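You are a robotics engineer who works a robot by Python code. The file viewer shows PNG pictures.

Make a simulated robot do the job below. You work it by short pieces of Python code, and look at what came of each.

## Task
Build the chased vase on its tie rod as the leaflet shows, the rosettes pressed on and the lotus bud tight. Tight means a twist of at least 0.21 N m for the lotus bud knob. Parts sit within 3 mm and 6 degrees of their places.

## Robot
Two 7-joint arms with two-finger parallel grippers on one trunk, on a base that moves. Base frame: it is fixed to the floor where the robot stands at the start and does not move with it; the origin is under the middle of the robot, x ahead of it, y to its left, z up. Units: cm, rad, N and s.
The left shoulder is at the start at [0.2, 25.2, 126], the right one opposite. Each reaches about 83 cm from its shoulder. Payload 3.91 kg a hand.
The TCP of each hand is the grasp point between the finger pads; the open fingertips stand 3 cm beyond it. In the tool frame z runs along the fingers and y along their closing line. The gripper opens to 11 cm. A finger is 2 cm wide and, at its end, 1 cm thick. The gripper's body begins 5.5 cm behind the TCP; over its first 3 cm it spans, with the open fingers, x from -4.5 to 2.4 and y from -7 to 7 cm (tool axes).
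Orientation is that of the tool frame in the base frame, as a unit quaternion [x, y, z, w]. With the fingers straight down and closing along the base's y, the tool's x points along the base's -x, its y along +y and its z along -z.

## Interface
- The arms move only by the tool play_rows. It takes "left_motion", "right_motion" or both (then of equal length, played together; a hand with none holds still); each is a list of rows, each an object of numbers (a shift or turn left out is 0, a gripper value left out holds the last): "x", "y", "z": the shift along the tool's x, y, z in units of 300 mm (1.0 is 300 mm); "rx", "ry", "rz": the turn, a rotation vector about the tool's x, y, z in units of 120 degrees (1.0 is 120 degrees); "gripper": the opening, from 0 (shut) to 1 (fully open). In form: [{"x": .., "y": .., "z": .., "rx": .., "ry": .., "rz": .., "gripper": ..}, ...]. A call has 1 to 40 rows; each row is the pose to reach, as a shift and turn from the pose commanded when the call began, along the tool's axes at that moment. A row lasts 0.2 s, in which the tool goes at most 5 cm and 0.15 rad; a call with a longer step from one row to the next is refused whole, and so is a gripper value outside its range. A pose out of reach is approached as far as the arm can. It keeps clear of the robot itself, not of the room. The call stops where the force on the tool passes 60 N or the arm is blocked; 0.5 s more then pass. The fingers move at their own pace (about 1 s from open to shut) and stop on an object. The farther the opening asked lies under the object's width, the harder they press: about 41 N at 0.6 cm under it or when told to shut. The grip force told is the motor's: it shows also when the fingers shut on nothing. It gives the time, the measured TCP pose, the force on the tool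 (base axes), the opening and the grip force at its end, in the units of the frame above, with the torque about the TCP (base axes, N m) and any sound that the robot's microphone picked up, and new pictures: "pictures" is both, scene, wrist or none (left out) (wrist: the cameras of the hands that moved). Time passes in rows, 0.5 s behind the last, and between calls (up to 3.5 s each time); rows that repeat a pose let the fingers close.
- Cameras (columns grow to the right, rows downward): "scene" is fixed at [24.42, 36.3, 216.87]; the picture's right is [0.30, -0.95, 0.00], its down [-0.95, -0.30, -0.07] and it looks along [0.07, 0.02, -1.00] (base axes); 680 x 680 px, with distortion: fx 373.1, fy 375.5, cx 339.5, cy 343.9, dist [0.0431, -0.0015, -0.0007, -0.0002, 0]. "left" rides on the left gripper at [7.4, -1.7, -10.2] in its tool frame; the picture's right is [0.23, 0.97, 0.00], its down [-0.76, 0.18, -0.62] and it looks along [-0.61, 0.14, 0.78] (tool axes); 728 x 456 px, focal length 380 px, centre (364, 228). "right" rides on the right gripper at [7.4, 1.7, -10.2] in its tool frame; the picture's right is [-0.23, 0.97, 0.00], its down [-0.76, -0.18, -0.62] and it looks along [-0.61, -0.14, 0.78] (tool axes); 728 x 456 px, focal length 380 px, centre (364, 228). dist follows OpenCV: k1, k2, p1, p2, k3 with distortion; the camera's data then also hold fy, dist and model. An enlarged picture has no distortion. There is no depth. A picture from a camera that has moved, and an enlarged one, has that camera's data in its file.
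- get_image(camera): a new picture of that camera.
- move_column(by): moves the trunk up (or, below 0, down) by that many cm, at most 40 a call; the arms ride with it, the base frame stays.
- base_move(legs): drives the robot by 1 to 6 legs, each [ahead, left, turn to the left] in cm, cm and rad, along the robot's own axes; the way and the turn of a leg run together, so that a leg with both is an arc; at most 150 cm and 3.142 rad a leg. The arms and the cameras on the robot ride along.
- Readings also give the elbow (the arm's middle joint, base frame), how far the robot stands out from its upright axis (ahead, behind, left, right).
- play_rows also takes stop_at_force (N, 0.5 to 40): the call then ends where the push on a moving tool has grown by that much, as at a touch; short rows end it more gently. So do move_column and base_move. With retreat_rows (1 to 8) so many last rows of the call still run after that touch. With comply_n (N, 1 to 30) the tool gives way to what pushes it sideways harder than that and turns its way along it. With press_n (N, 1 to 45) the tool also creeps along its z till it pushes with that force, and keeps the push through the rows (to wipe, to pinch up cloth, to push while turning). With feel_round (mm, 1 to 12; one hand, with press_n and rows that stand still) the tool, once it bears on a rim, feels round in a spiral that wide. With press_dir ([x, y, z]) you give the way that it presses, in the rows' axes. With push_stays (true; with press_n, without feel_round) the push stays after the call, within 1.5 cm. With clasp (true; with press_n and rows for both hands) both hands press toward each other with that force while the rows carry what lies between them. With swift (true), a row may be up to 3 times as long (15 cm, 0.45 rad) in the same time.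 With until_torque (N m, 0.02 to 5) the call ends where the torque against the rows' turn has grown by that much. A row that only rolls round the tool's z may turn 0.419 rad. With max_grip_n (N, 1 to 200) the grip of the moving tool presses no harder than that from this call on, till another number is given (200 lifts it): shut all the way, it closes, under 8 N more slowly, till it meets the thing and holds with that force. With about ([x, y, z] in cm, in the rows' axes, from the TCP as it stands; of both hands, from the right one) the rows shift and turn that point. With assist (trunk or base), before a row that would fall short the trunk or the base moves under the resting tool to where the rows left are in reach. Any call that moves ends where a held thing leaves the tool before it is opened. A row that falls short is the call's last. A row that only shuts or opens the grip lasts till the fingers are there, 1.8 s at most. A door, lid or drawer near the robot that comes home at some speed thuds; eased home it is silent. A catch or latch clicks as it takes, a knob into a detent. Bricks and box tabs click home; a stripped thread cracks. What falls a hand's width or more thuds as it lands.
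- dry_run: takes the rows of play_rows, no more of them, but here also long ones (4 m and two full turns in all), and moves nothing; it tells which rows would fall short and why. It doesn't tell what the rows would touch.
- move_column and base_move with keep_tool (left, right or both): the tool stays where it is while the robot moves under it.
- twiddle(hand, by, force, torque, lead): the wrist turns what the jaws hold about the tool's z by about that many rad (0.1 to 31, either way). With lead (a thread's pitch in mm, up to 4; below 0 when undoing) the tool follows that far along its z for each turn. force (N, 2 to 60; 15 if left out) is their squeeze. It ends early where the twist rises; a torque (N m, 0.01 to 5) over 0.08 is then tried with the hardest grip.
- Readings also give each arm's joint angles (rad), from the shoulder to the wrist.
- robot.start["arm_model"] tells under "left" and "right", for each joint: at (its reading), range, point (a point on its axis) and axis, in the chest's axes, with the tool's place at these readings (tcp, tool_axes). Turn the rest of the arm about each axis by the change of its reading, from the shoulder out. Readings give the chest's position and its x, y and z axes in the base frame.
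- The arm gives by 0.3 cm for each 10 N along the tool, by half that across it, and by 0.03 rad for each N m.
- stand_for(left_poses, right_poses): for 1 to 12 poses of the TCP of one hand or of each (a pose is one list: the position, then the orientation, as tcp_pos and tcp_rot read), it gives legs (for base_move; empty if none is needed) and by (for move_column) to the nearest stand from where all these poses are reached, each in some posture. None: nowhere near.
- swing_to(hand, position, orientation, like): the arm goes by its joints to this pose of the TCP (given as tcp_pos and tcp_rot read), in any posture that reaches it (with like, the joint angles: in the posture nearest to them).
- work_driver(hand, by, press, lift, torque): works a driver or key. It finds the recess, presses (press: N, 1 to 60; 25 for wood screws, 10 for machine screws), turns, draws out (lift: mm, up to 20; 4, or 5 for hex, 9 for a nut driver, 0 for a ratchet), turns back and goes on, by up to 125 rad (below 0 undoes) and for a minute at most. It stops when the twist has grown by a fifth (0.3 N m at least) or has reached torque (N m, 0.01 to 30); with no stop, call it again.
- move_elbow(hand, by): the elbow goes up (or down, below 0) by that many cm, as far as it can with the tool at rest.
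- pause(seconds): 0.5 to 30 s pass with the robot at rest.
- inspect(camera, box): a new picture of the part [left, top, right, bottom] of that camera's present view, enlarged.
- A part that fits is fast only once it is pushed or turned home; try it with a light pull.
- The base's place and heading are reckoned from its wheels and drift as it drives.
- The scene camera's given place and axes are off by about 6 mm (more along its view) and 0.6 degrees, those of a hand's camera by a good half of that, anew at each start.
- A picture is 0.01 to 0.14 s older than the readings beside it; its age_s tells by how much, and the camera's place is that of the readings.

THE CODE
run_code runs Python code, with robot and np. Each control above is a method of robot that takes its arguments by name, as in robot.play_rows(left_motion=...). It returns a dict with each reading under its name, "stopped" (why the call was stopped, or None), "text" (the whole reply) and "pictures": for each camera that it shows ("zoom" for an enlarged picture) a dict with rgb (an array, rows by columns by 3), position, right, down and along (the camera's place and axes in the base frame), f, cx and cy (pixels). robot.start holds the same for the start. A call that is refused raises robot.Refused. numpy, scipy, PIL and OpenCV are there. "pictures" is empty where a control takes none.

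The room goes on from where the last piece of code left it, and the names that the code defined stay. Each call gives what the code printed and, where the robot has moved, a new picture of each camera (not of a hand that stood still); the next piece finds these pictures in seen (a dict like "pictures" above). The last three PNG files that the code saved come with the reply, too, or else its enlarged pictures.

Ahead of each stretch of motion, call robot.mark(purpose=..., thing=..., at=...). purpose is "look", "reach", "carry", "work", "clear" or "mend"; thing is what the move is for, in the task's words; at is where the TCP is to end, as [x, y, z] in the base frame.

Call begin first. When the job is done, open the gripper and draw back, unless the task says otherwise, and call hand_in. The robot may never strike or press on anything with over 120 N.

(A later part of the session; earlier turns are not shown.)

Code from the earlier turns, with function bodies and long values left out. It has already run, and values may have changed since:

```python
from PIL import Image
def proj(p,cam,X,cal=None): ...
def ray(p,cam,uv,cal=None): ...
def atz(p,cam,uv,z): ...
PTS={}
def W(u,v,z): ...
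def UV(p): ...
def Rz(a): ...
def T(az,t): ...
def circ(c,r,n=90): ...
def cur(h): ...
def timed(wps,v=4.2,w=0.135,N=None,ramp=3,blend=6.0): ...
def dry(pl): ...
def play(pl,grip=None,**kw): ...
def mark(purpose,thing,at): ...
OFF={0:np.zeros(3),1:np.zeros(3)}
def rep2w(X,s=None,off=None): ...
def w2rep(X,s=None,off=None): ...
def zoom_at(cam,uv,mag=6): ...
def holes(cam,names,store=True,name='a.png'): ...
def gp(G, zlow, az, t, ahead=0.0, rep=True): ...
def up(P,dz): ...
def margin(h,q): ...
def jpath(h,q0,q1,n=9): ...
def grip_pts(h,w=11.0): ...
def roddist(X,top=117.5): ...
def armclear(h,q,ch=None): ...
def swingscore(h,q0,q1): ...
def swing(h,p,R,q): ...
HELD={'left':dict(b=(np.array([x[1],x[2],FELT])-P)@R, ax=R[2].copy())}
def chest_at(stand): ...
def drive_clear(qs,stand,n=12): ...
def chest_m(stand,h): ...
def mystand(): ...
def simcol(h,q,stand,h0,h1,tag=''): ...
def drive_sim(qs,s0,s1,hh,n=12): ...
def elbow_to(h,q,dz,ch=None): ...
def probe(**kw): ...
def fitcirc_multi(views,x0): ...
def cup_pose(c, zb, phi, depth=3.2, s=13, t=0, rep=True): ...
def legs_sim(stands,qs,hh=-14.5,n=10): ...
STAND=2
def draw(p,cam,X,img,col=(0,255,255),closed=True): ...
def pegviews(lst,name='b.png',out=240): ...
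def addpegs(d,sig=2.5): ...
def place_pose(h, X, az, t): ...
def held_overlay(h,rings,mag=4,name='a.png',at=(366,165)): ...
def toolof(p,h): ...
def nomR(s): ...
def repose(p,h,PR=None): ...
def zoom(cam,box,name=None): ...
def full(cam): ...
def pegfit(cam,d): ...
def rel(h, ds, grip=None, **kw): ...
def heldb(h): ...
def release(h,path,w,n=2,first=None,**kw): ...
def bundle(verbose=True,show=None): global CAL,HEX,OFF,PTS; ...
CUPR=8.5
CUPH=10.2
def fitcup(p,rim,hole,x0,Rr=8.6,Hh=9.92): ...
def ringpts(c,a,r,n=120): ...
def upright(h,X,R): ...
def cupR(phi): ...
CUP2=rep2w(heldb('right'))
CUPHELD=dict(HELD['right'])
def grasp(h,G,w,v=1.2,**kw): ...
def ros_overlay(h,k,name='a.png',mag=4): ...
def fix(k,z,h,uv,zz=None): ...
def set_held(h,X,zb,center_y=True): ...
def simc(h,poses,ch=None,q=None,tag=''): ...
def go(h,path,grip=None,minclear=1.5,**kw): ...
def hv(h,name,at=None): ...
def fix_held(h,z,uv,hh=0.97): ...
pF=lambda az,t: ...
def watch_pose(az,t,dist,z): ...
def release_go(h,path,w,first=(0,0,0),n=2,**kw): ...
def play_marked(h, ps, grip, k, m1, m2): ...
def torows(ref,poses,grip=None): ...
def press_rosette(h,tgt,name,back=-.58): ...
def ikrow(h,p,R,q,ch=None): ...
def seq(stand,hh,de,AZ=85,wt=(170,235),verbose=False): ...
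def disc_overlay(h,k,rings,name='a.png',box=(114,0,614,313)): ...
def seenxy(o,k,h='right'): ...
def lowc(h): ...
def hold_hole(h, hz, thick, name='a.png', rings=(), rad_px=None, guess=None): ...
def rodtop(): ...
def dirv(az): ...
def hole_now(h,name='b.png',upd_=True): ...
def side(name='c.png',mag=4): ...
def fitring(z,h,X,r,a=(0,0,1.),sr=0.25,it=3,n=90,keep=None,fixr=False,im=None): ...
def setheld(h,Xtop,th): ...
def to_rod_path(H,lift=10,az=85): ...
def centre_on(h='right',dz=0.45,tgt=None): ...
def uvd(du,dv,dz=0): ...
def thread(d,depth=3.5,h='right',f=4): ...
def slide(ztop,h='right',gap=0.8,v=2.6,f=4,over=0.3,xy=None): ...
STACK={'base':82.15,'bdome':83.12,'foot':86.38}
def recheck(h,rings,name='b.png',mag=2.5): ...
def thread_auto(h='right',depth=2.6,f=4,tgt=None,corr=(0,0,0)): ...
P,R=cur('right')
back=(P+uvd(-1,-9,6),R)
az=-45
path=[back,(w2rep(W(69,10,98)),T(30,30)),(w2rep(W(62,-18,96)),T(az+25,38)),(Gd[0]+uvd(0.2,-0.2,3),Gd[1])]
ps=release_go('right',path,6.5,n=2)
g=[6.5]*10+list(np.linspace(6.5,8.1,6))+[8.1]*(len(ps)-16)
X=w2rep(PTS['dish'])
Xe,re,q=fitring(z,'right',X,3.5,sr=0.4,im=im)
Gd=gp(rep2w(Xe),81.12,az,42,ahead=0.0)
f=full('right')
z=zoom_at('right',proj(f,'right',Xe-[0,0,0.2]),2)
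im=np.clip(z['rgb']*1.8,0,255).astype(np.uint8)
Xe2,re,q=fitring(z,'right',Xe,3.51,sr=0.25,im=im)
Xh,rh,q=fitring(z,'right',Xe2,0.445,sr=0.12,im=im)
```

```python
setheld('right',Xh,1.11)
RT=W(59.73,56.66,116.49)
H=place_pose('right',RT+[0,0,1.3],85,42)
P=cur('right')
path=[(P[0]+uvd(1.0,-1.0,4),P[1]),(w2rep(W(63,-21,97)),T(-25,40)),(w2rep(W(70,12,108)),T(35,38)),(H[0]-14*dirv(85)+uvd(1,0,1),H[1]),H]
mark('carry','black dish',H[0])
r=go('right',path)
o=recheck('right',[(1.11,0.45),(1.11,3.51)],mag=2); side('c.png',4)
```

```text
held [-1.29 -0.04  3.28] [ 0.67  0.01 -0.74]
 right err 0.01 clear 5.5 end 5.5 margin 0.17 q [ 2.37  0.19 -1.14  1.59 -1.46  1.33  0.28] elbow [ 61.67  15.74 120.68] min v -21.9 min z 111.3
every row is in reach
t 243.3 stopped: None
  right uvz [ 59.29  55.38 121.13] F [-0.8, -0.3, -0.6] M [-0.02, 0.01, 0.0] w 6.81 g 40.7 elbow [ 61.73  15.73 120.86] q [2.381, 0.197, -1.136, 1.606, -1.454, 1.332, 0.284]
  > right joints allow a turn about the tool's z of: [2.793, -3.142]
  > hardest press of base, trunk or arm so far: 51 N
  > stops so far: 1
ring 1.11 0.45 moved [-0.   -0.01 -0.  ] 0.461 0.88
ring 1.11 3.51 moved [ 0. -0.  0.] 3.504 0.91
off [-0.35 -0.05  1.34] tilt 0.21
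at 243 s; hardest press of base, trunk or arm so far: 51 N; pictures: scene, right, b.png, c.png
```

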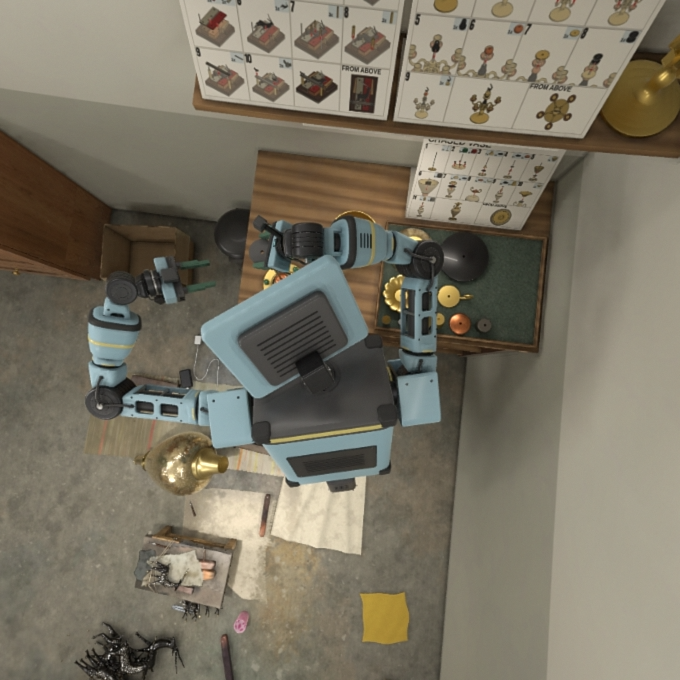

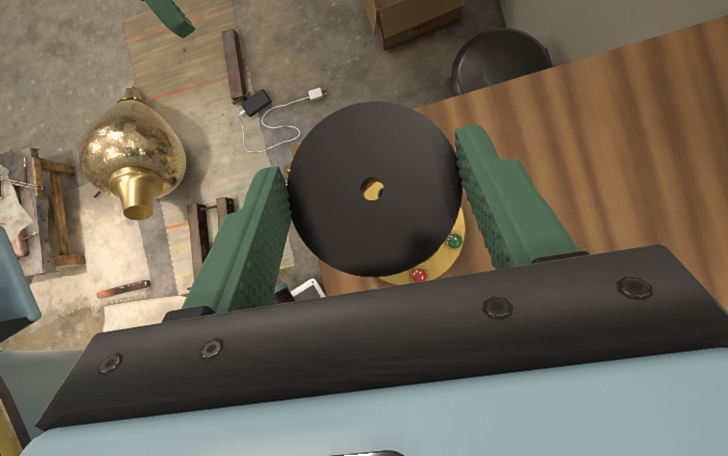

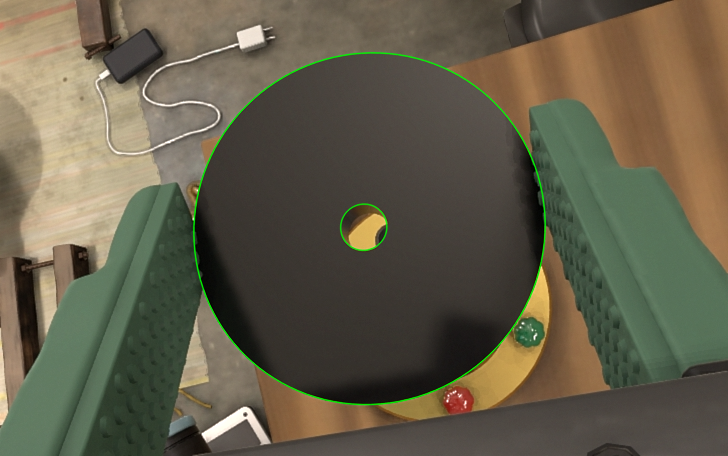

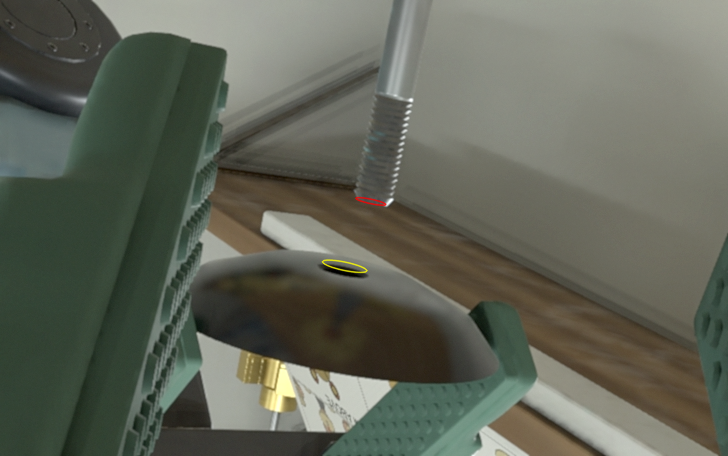

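```python
r=thread_auto(depth=2.0); side('c.png',3)
if not r['stopped'] and heldb('right')[2]<RT[2]-1.3:
    r=slide(STACK['ball'],xy=W(59.72,56.65,0))
```

```text
t 245.3 stopped: None
  right uvz [ 59.58  55.43 117.8 ] F [-0.1, -0.6, -1.0] M [-0.03, 0.01, -0.02] w 6.81 g 40.8 elbow [ 62.51  15.08 119.24] q [2.335, 0.225, -1.182, 1.669, -1.492, 1.274, 0.298]
  > right joints allow a turn about the tool's z of: [2.967, -3.316]
  > hardest press of base, trunk or arm so far: 51 N
  > stops so far: 1
off [-0.06 -0.   -1.99]
 right err 0.0 clear 1.1 end 1.1 margin 0.61 q [ 1.93  0.32 -1.5   1.9  -1.98  0.95  0.41] elbow [ 63.39  12.33 104.98] min v 12.3 min z 105.0
every row is in reach
t 248.2 stopped: None
  right uvz [59.65 55.48 92.6 ] F [0.9, 0.9, -1.1] M [-0.04, 0.0, 0.0] w 6.81 g 40.8 elbow [ 62.97  12.39 104.95] q [1.923, 0.316, -1.494, 1.897, -1.991, 0.96, 0.408]
  > right joints allow a turn about the tool's z of: [3.316, -4.887]
  > hardest press of base, trunk or arm so far: 51 N
  > stops so far: 1
[59.75 56.72 89.3 ]
t 249.7 stopped: stopped in row 4 (right hand): the force on the tool changed by as much as was asked; the commanded pose now lies on the row's line, as far along as the tool got
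  right uvz [59.63 55.48 91.86] F [0.5, 0.1, 1.3] M [0.02, -0.02, 0.04] w 6.81 g 40.7 elbow [ 63.28  12.58 104.49] q [1.909, 0.316, -1.499, 1.895, -2.007, 0.953, 0.407]
  > right joints allow a turn about the tool's z of: [3.316, -4.887]
  > hardest press of base, trunk or arm so far: 51 N
  > stops so far: 1
  > stopped in row 4 (right hand): the force on the tool changed by as much as was asked; the commanded pose now lies on the row's line, as far along as the tool got
[59.72 56.71 88.56]
at 250 s; hardest press of base, trunk or arm so far: 51 N; pictures: scene, right, c.png
```

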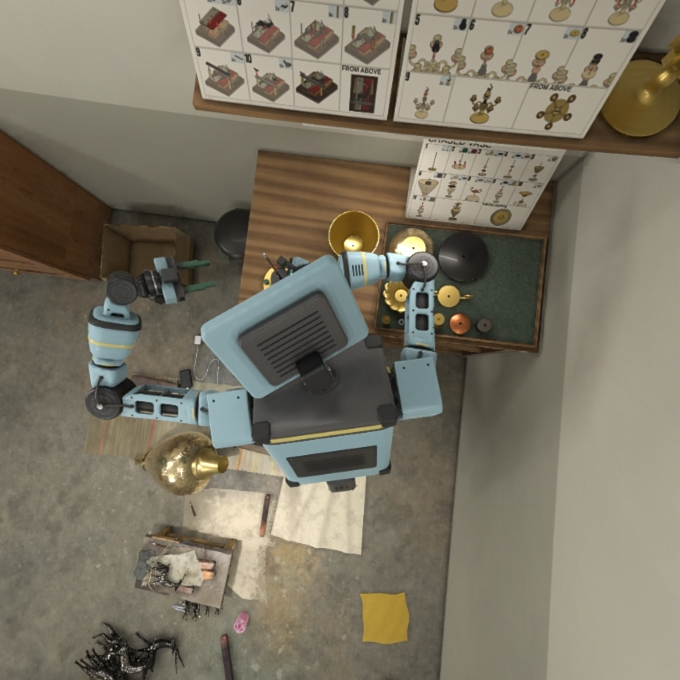

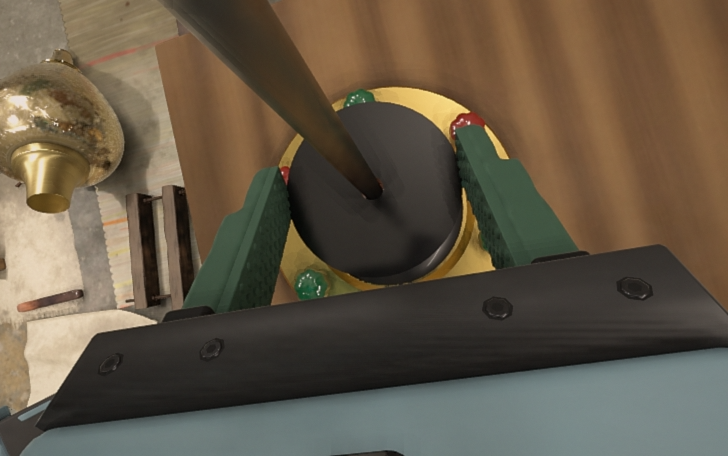

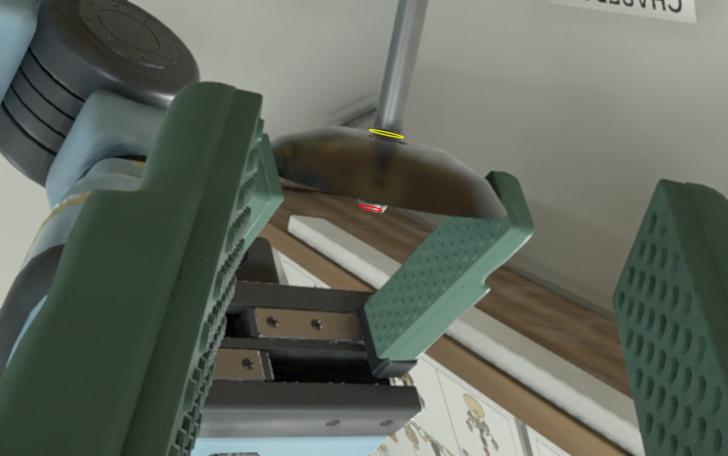

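```python
STACK['dish']=89.62
print(CUP2,UV(CUP2),CUPR,CUPH,CUPHELD)
print(robot.start['arm_model']['right'])
```

```text
[69.56 46.59 80.14] [76.94 33.   80.14] 8.5 10.2 {'b': array([-0.35,  4.91, 11.59]), 'ax': array([-0.02,  0.3 , -0.95])}
{'at': [2.54661, 0.06283, -2.51048, 1.71025, -0.56165, 0.92537, -2.30628], 'range': [[-1.15192, 2.96706], [-0.40143, 2.56563], [-2.56563, 2.56563], [0.03491, 2.51327], [-2.86234, 2.86234], [-2.00713, 2.00713], [-3.00197, 3.00197]], 'point': [[2.0, -18.2, 0.0], [2.0, -25.2, 0.0], [7.59, -25.83, 8.25], [22.69, -25.52, 26.24], [30.58, -19.64, 23.28], [43.22, -7.28, 12.16], [43.88, -7.28, 6.7]], 'axis': [[0.0, -1.0, 0.0], [0.8281, 0.0, -0.5605], [0.5594, -0.0627, 0.8265], [-0.4603, 0.8057, 0.3727], [0.6049, 0.5919, -0.5326], [-0.7356, 0.6715, -0.0892], [0.1204, 0.0, -0.9927]], 'slides': [False, False, False, False, False, False, False], 'tcp': [45.51, -7.28, -6.7], 'tool_axes': [[-0.9927, 0.0007, -0.1204], [0.0007, 1.0, 0.0001], [0.1204, 0.0, -0.9927]]}
at 250 s; hardest press of base, trunk or arm so far: 51 N; pictures: none, as the robot has not moved
```

```python
fl=full('left'); Image.fromarray(np.clip(fl['rgb'].astype(float)**0.8*3.3,0,255).astype(np.uint8)).resize((1456,912)).save('a.png')
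fs=full('scene'); zs=zoom_at('scene',(215,110),5); Image.fromarray(zs['rgb']).save('b.png')
for zz in(120,130,140,150,160): print(zz,UV(atz(fs,'scene',(194,108),zz)),UV(atz(fs,'scene',(600,143),zz)))
print('table back',UV(atz(fs,'scene',(260,151),80)),UV(atz(fs,'scene',(400,166),80)))
```

```text
120 [ 96.66  79.14 120.  ] [ 98.44 -29.41 120.  ]
130 [ 89.75  74.1  130.  ] [ 91.35 -23.04 130.  ]
140 [ 82.85  69.07 140.  ] [ 84.26 -16.67 140.  ]
150 [ 75.94  64.03 150.  ] [ 77.16 -10.3  150.  ]
160 [ 69.04  58.99 160.  ] [ 70.07  -3.94 160.  ]
table back [109.99  71.91  80.  ] [109.82  18.72  80.  ]
at 250 s; hardest press of base, trunk or arm so far: 51 N; pictures: a.png, b.png
```

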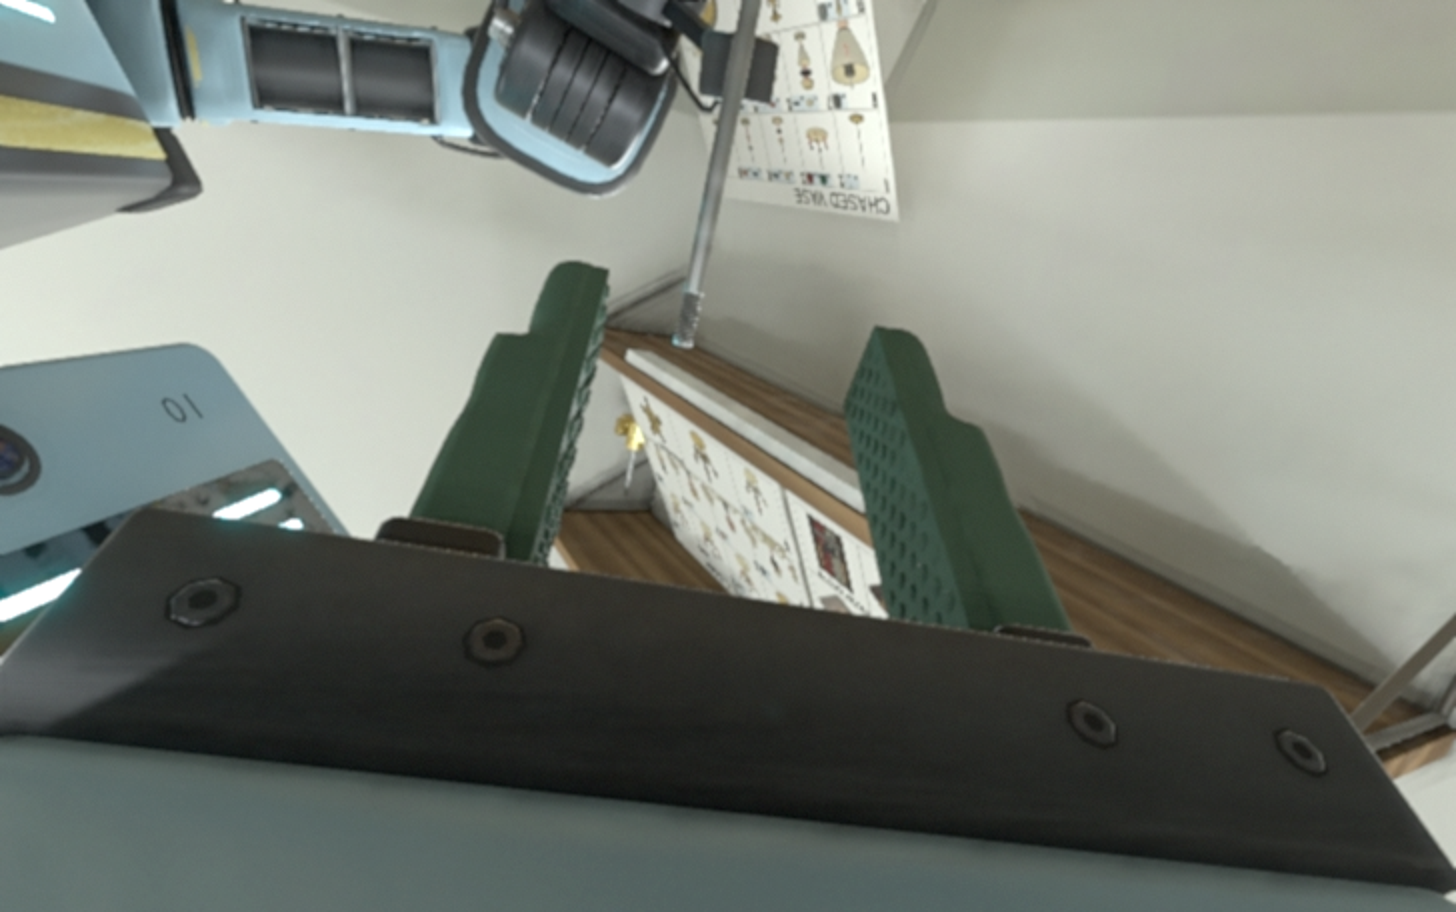

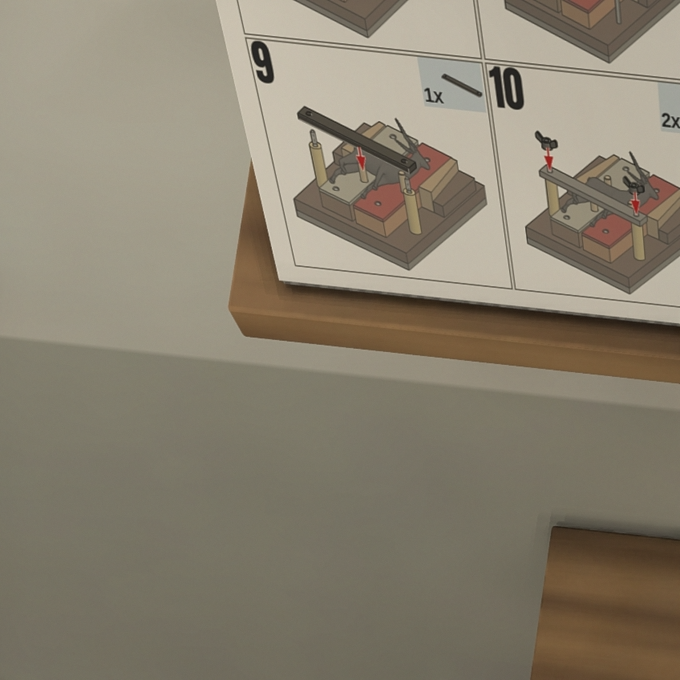

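```python
for px in((600,352),(700,415),(860,517)):
    C,d=ray(fl,'left',np.array(px)/2); C=rep2w(C); d=Rz(OFF[STAND][2])@d
    best=None
    for zz in np.arange(118,165,0.25):
        X=C+d*(zz-C[2])/d[2]; u=UV(atz(zs,'scene',(400,352),zz))[0]
        e=abs(UV(X)[0]-u)
        if best is None or e<best[0]: best=(e,UV(X))
    print(px,best)
print(UV(atz(zs,'scene',(245,336),138)))
```

```text
(600, 352) (np.float64(0.20330847100079552), array([ 86.78, -20.81, 131.75]))
(700, 415) (np.float64(0.2293005148544438), array([ 86.68,  11.66, 131.25]))
(860, 517) (np.float64(0.2632400796825749), array([ 86.82,  40.02, 131.  ]))
[ 82.41  68.71 138.  ]
at 250 s; hardest press of base, trunk or arm so far: 51 N; pictures: none, as the robot has not moved
```

```python
RODW=W(59.73,56.0,0)
def cupP(c,zb,phi,flip=False,**k):
    p,R=cup_pose(c,zb,phi,depth=3.4,s=17.3,**k)
    return (p,R@np.diag([-1.,-1,1])) if flip else (p,R)
P,R=cur('right'); back=(P+uvd(-0.5,-8,6),R)
def seq(phip,phit,flip):
    G=cupP(CUP2,80.05,phip,flip); Ht=cupP(RODW,117.8,phit,flip); B=cupP(RODW,89.62,phit,flip)
    mid=cupP(W(70,36,0),110,(phip+phit)/2,flip); mid2=cupP(W(63,46,0),118.5,phit,flip)
    a=timed([cur('right'),back,up(G,8),up(G,5),G]); b=timed([G,up(G,8),mid,mid2,Ht]); c=timed([Ht,B])
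    return a,b,c
for phip,phit,flip in[(250,290,False),(270,300,False),(290,310,False),(-60,-60,True),(-40,-30,True)]:
    a,b,c=seq(phip,phit,flip); print('---',phip,phit,flip,len(a),len(b),len(c))
    q=simc('right',a); q=simc('right',b,q=q); q=simc('right',c,q=q); dry({'right':a+b+c})
```

```text
--- 250 290 False 18 16 10
 right err 0.01 clear 1.6 end 28.3 margin 0.4 q [ 2.    0.93 -1.51  1.87 -1.62  1.27 -1.61] elbow [ 58.08  -6.98 108.13] min v -7.0 min z 104.6
 right err 0.01 clear 9.2 end 9.2 margin 0.06 q [ 2.64  0.07 -1.23  1.01 -1.08  1.88 -2.03] elbow [ 57.31  19.06 128.2 ] min v -7.0 min z 108.4
 right err 0.01 clear 1.7 end 1.7 margin 0.14 q [ 2.18  0.3  -1.46  1.67 -1.38  1.41 -1.86] elbow [ 63.56  12.83 113.33] min v 12.8 min z 113.3
every row is in reach
--- 270 300 False 20 17 10
 right err 0.01 clear 1.6 end 29.2 margin 0.4 q [ 1.96  0.87 -1.44  1.67 -1.5   1.35 -2.12] elbow [ 59.    -5.39 107.19] min v -5.4 min z 104.6
 right err 0.01 clear 9.2 end 9.2 margin 0.01 q [ 2.63  0.   -1.23  0.85 -1.09  1.94 -2.28] elbow [ 56.73  21.27 128.  ] min v -5.4 min z 107.4
 right err 0.01 clear 1.7 end 1.7 margin 0.08 q [ 2.16  0.27 -1.43  1.56 -1.35  1.47 -2.1 ] elbow [ 63.55  14.14 112.58] min v 14.1 min z 112.6
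every row is in reach
--- 290 310 False 23 17 10
 right err 0.01 clear 1.5 end 29.8 margin 0.41 q [ 1.94  0.76 -1.39  1.43 -1.44  1.47 -2.59] elbow [ 60.71  -1.93 106.49] min v -1.9 min z 104.6
 right err 0.01 clear 9.2 end 9.2 margin 0.0 q [ 2.69 -0.09 -1.37  0.63 -0.99  1.98 -2.59] elbow [ 54.82  24.   129.  ] min v -1.9 min z 106.8
 right err 0.01 clear 1.7 end 1.7 margin 0.05 q [ 2.25  0.22 -1.56  1.44 -1.21  1.42 -2.37] elbow [ 63.1   15.6  115.13] min v 15.6 min z 115.1
every row is in reach
--- -60 -60 True 16 17 10
 right err 0.01 clear 1.6 end 30.0 margin 0.41 q [ 2.01  0.69 -1.49  1.29 -1.35  1.48  0.32] elbow [ 61.72   0.27 107.93] min v -1.2 min z 104.6
 right err 0.01 clear 9.2 end 9.2 margin 0.04 q [ 2.67  0.01 -1.31  0.85 -1.02  1.91  0.84] elbow [ 56.32  20.87 128.8 ] min v 0.3 min z 108.2
 right err 0.01 clear 1.7 end 1.7 margin 0.11 q [ 2.23  0.27 -1.52  1.56 -1.28  1.4   1.02] elbow [ 63.35  13.91 114.57] min v 13.9 min z 114.6
every row is in reach
--- -40 -30 True 15 17 10
 right err 0.01 clear 1.6 end 29.8 margin 0.31 q [ 2.04  0.51 -1.53  1.   -1.32  1.6  -0.13] elbow [ 63.25   6.   108.46] min v 1.1 min z 104.6
 right err 2.37 clear 7.9 end 7.9 margin 0.0 q [ 2.84 -0.31 -2.46  0.3  -0.    2.01 -0.11] elbow [ 50.84  29.34 129.46] min v 6.0 min z 108.8
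 right err 2.03 clear 1.7 end 1.7 margin 0.0 q [ 2.76 -0.21 -2.55  1.16 -0.05  1.19 -0.23] elbow [ 54.2   26.54 127.93] min v 26.0 min z 127.9
right hand would fall short: row 27, 28, 29, 30, 31, 32, 33 (row 27: joint 3, 6 at its end (1 is at the shoulder); short by 2.0 cm and 0.017 rad; another posture of the arm reaches the last pose; with assist the robot looks for a place from which the rows are in reach)
at 250 s; hardest press of base, trunk or arm so far: 51 N; pictures: scene
```

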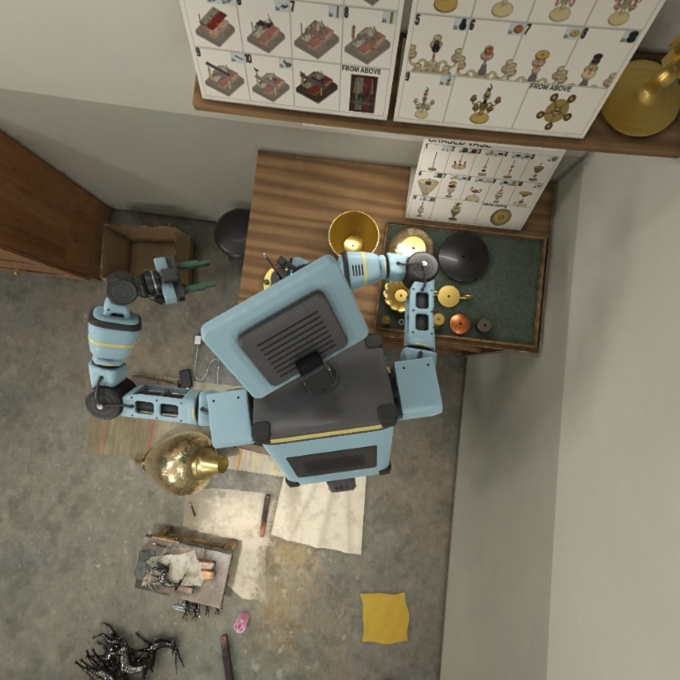

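```python
for phit in(270,280,290):
  for dd in((0,0,0),(-2,0,1)):
    G=cupP(CUP2,80.05,250); Ht=cupP(RODW+uvd(*dd),117.8+dd[2],phit); mid=cupP(W(70,36,0),110,270); mid2=cupP(W(63,46,0),118.5,phit)
    ps=timed([cur('right'),back,up(G,8),G])+timed([G,up(G,8),mid,mid2,Ht])
    print(phit,dd,end=' '); dry({'right':ps})
```

```text
270 (0, 0, 0) right hand would fall short: row 31, 32, 33, 34, 35 (row 31: the arm would meet the robot's body; short by 1.3 cm and 0.0 rad; another posture of the arm reaches the last pose; with assist the robot looks for a place from which the rows are in reach)
270 (-2, 0, 1) right hand would fall short: row 31, 32, 33, 34, 35 (row 31: the arm would meet the robot's body; short by 2.2 cm and 0.0 rad; the last pose is in reach with the trunk moved by -5.0 cm; with assist the robot looks for a place from which the rows are in reach)
280 (0, 0, 0) right hand would fall short: row 31 (row 31: the arm would meet the robot's body; short by 1.1 cm and 0.0 rad; another posture of the arm reaches the last pose; with assist the robot looks for a place from which the rows are in reach)
280 (-2, 0, 1) right hand would fall short: row 32, 33, 34, 35 (row 32: the arm would meet the robot's body; short by 3.4 cm and 0.0 rad; another posture of the arm reaches the last pose; with assist the robot looks for a place from which the rows are in reach)
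290 (0, 0, 0) every row is in reach
290 (-2, 0, 1) every row is in reach
at 250 s; hardest press of base, trunk or arm so far: 51 N; pictures: scene
```

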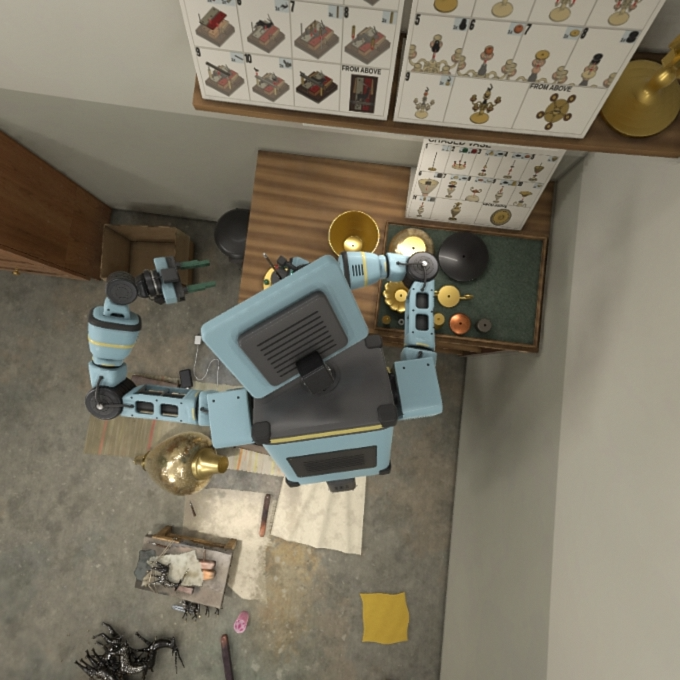

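```python
PHI=255
G=cupP(CUP2,80.05,PHI)
hov=(G[0]-G[1][:,2]*5,G[1])
path=[back,(G[0]-G[1][:,2]*9+uvd(-1,2,0),G[1]),hov]
ps=release_go('right',path,8.3,n=2)
print([round(min((p+R_@[s,0,3])[2] for s in(-1,1)),1) for p,R_ in ps])
g=[8.3]*8+list(np.linspace(8.3,3.2,6))+[3.2]*(len(ps)-14)
mark('clear','black dish',back[0]); mark('reach','cup',hov[0])
r=play({'right':ps},{'right':g})
f=full('right'); im=np.clip(f['rgb']*1.2,0,255).astype(np.uint8); C=w2rep(CUP2)
draw(f,'right',circ(C*[1,1,0]+[0,0,80.05+10.2],8.55),im); draw(f,'right',circ(C*[1,1,0]+[0,0,80.33],0.445),im); Image.fromarray(im).resize((1456,912)).save('a.png')
```

```text
right err 0.01 clear 1.0 end 29.8 margin 0.4 q [ 2.06  0.96 -1.45  1.85 -1.51  1.37 -1.75] elbow [ 57.53  -7.86 109.7 ] min v -7.9 min z 104.4
every row is in reach
[np.float64(89.0), np.float64(89.0), np.float64(89.4), np.float64(90.6), np.float64(92.5), np.float64(94.3), np.float64(94.7), np.float64(95.0), np.float64(95.0), np.float64(95.1), np.float64(95.1), np.float64(95.2), np.float64(95.2), np.float64(95.3), np.float64(95.4), np.float64(95.4), np.float64(95.2), np.float64(94.2), np.float64(92.4), np.float64(91.8)]
t 254.4 stopped: None
  right uvz [74.78 23.97 94.26] F [0.0, 0.3, -0.6] M [0.01, 0.01, -0.05] w 3.2 g 0.0 elbow [ 57.69  -7.69 109.43] q [2.03, 0.962, -1.422, 1.838, -1.513, 1.375, -1.752]
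  > right joints allow a turn about the tool's z of: [4.712, -1.222]
  > hardest press of base, trunk or arm so far: 51 N
  > stops so far: 1
at 254 s; hardest press of base, trunk or arm so far: 51 N; pictures: scene, right, a.png
```

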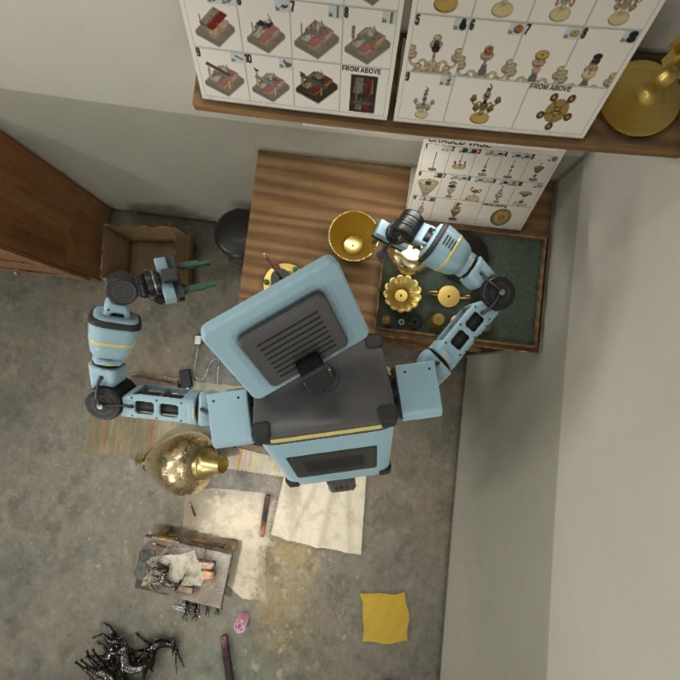

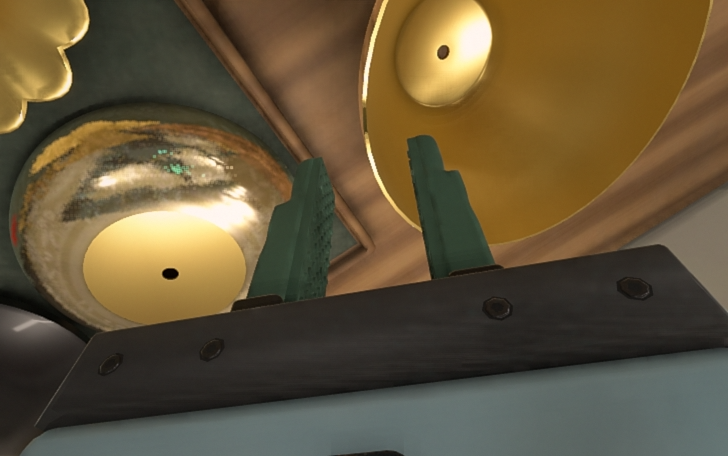

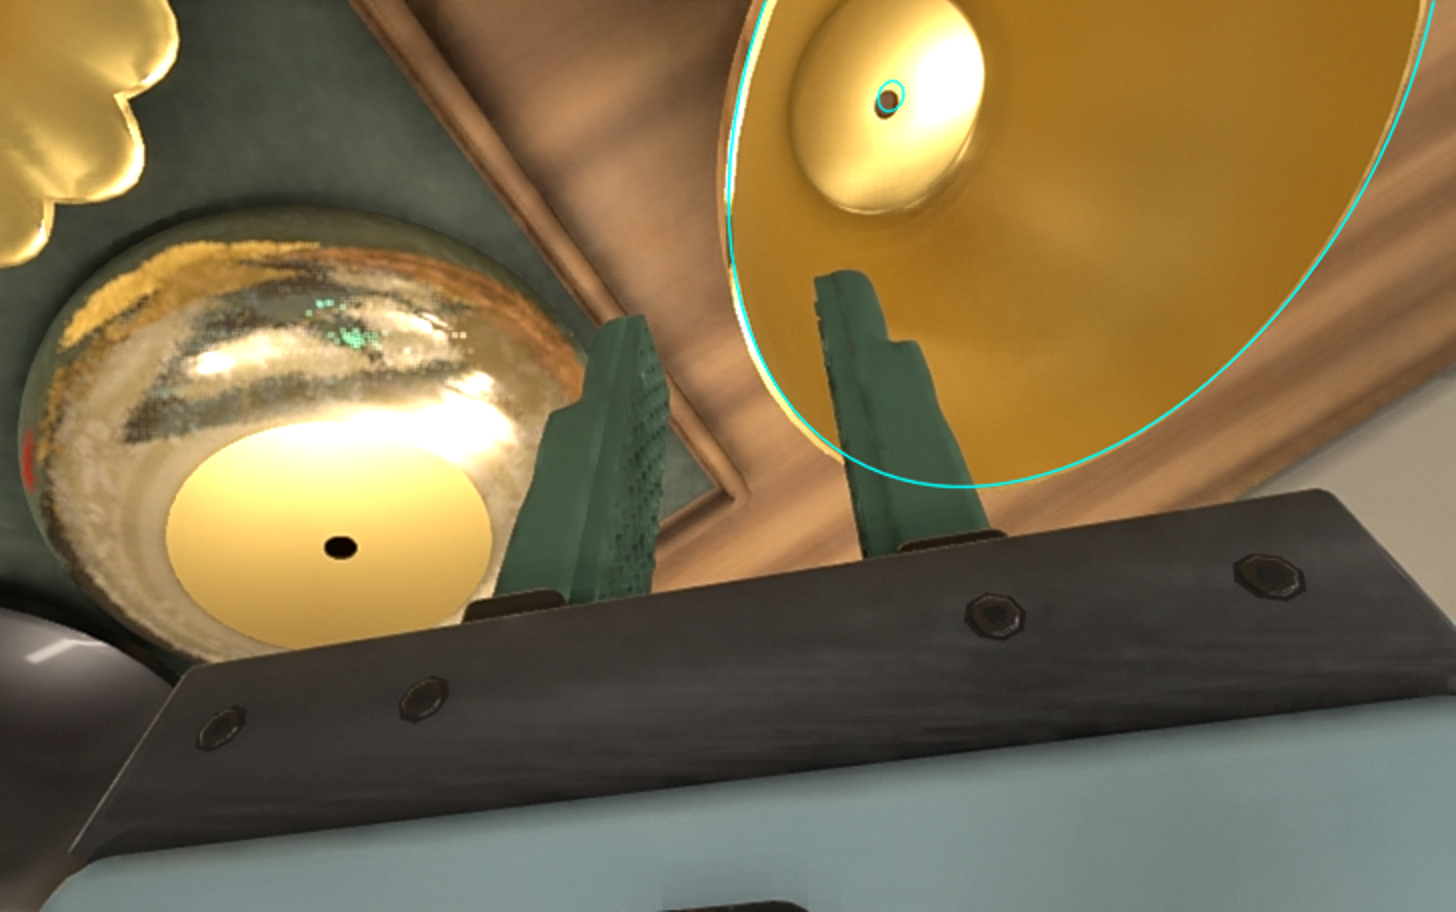

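```python
X=C*[1,1,0]+[0,0,80.33]; z=zoom_at('right',proj(f,'right',X),4); im=np.clip(z['rgb']*1.0,0,255).astype(np.uint8)
Xh,rh,q=fitring(z,'right',atz(f,'right',(443,52),80.33),0.445,sr=0.12,im=im); print(UV(Xh),rh,q,UV(X)); Image.fromarray(im).save('b.png')
im=np.clip(f['rgb']*1.0,0,255).astype(np.uint8)
Xr,rr,q=fitring(f,'right',Xh*[1,1,0]+[0,0,90.25],8.6,sr=0.3,im=im,n=180); print(UV(Xr),rr,q); Image.fromarray(im).resize((1456,912)).save('a.png')
o=holes('right',['dome'],store=True,name='c.png'); seenxy(o,'dome')
```

```text
[77.23 33.41 80.33] 0.4491077052762393 1.0 [77.05 33.62 80.33]
[77.21 33.41 90.25] 8.351131870418401 0.4649122807017544
dome seen [76.88 11.57 85.3 ] model [76.75 11.53 85.3 ]
at 254 s; hardest press of base, trunk or arm so far: 51 N; pictures: b.png, a.png, c.png
```

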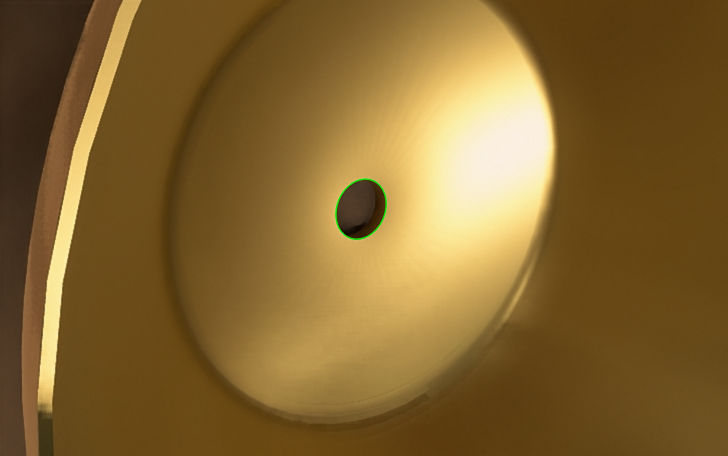

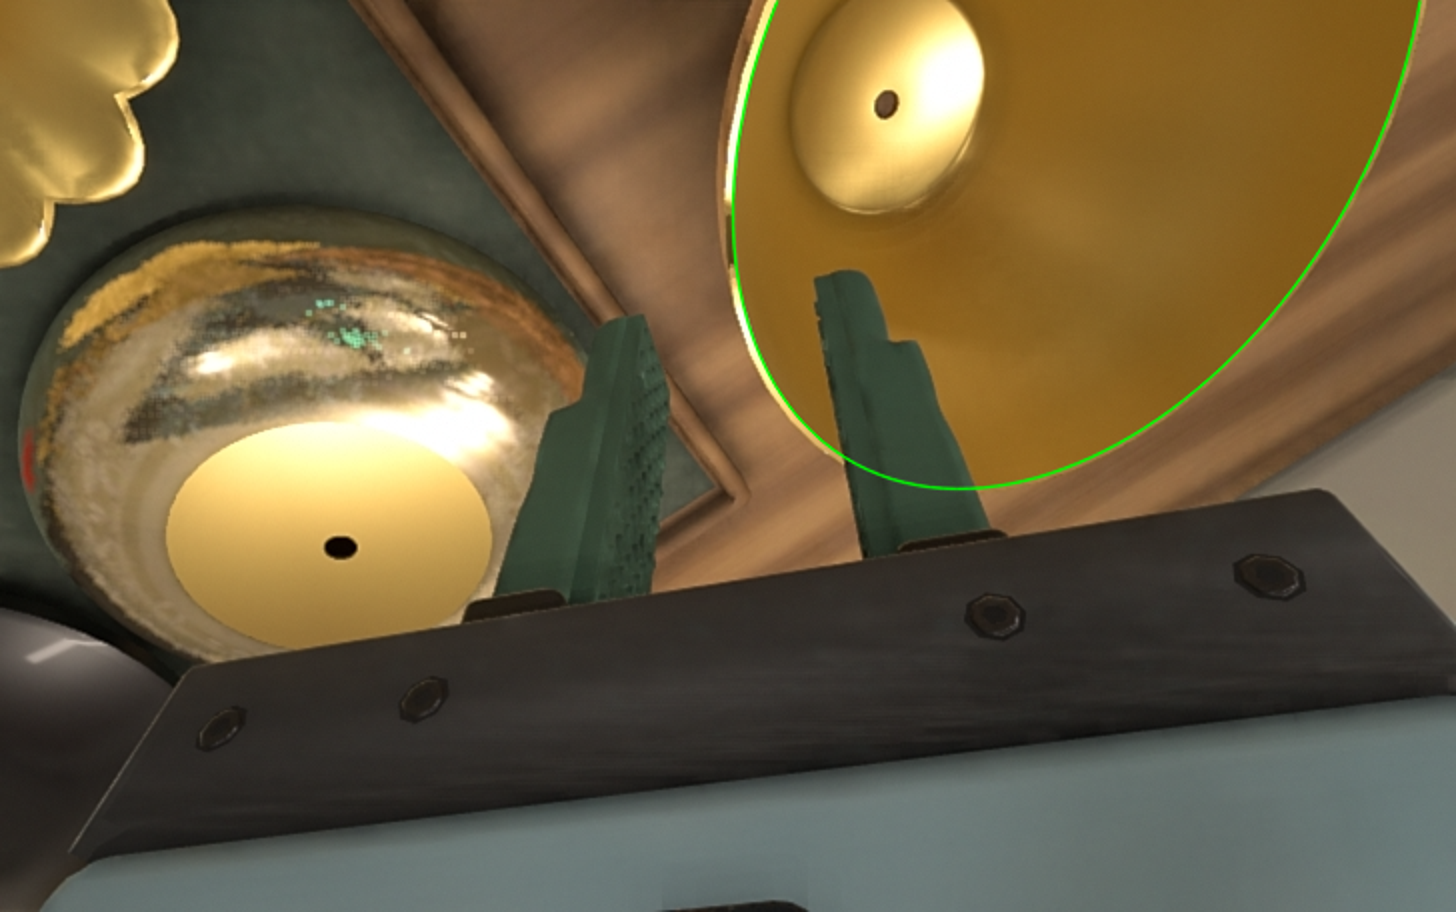

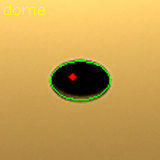

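```python
Cw=rep2w(Xh)
G=cupP(Cw,80.05,PHI); print('b',(Xh-[0,0,0.28]-G[0])@G[1])
mark('reach','cup',G[0])
r=grasp('right',G,3.0,v=1.6)
f=full('right'); z=zoom_at('right',proj(f,'right',Xh),4); im=np.clip(z['rgb']*1.0,0,255).astype(np.uint8)
Xh2,rh,q=fitring(z,'right',Xh,0.445,sr=0.25,im=im); print(UV(Xh2),rh,q); Image.fromarray(im).save('b.png')
```

```text
b [ 0.    5.08 11.87]
t 256.3 stopped: None
  right uvz [74.79 25.42 89.98] F [-0.3, 0.3, 1.0] M [-0.07, -0.04, 0.03] w 0.39 g 40.6 elbow [ 58.12  -6.71 107.42] q [1.957, 0.923, -1.454, 1.824, -1.597, 1.307, -1.745]
  > right joints allow a turn about the tool's z of: [4.712, -1.222]
  > hardest press of base, trunk or arm so far: 51 N
  > stops so far: 1
  off [-0.31  0.11  0.11] 0.26
[77.29 33.46 80.33] 0.45280995007300723 1.0
at 256 s; hardest press of base, trunk or arm so far: 51 N; pictures: scene, right, b.png
```

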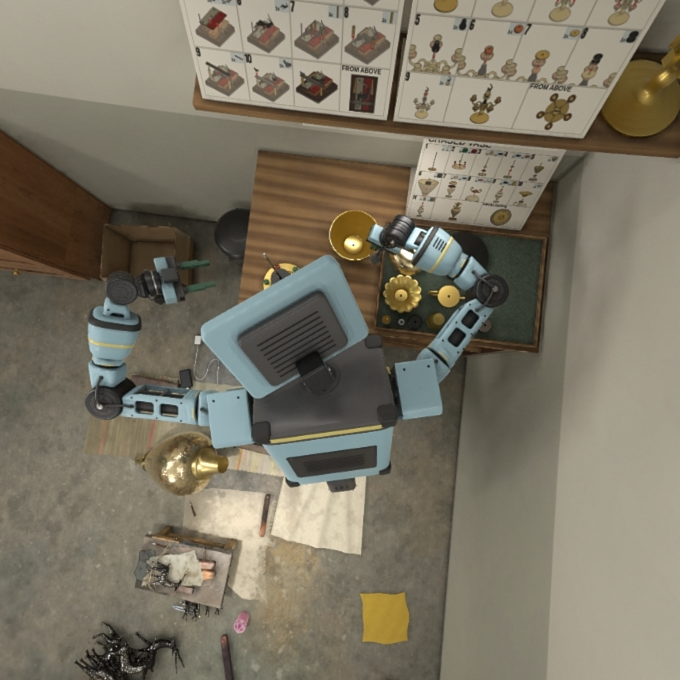

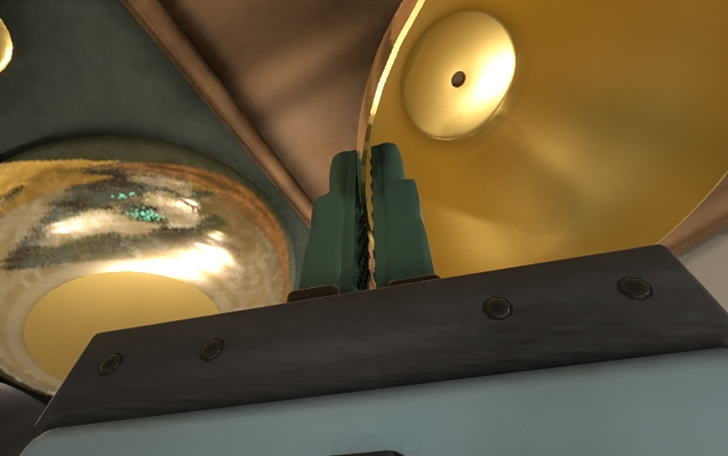

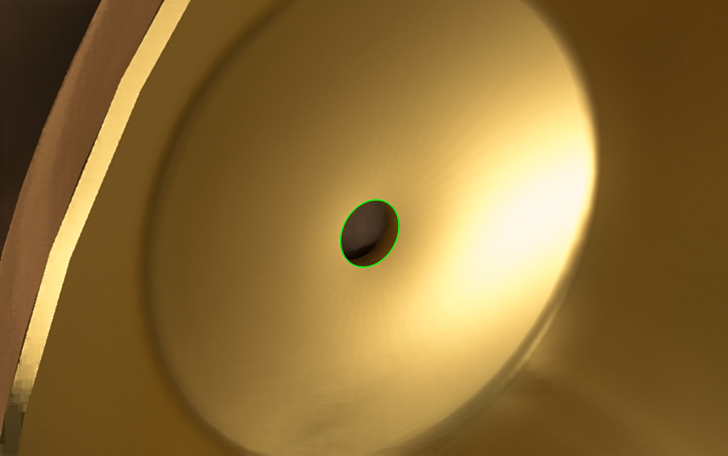

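```python
setheld('right',Xh2,0.28)
f0=full('right'); im=f0['rgb'].copy()
Xr0,rr0,q=fitring(f0,'right',Xh2*[1,1,0]+[0,0,90.25],8.35,sr=0.12,im=im,n=240); print('rim on table',UV(Xr0),rr0,q)
def cupAt(X,phi): return upright('right',X,cupP(RODW,100,phi)[1])
P=cur('right')
Ht=cupAt(RT+[0,0,2.0],292)
path=[up(P,8),cupAt(w2rep(W(71,36,109)),275),cupAt(w2rep(W(64,46,119)),292),Ht]
mark('carry','cup',Ht[0])
r=go('right',path,v=3.6)
P,R=cur('right'); a=R@HELD['right']['ax']; B=heldb('right')
f=full('right'); im=f['rgb'].copy(); draw(f,'right',ringpts(B+a*10.2,a,8.35),im); draw(f,'right',ringpts(B+a*0.28,a,0.445),im); Image.fromarray(im).resize((1456,912)).save('a.png')
side('c.png',2.5); print(UV(B-RT))
```

```text
held [-0.38  5.11 11.97] [-0.    0.29 -0.96]
rim on table [77.31 33.45 90.25] 8.433646911323551 0.3106060606060606
 right err 0.0 clear 9.9 end 9.9 margin 0.03 q [ 2.64  0.04 -1.2   0.96 -1.1   1.92 -2.08] elbow [ 56.93  19.79 128.4 ] min v -6.8 min z 107.7
every row is in reach
t 260.6 stopped: None
  right uvz [ 62.53  48.65 128.58] F [-0.4, 0.9, -3.8] M [-0.28, -0.18, -0.05] w 0.39 g 41.5 elbow [ 56.83  19.55 129.08] q [2.674, 0.052, -1.26, 0.956, -1.045, 1.895, -2.096]
  > right joints allow a turn about the tool's z of: [5.236, -0.873]
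  > hardest press of base, trunk or arm so far: 51 N
  > stops so far: 1
[-0.02 -0.08  2.16]
at 261 s; hardest press of base, trunk or arm so far: 51 N; pictures: scene, right, a.png, c.png
```

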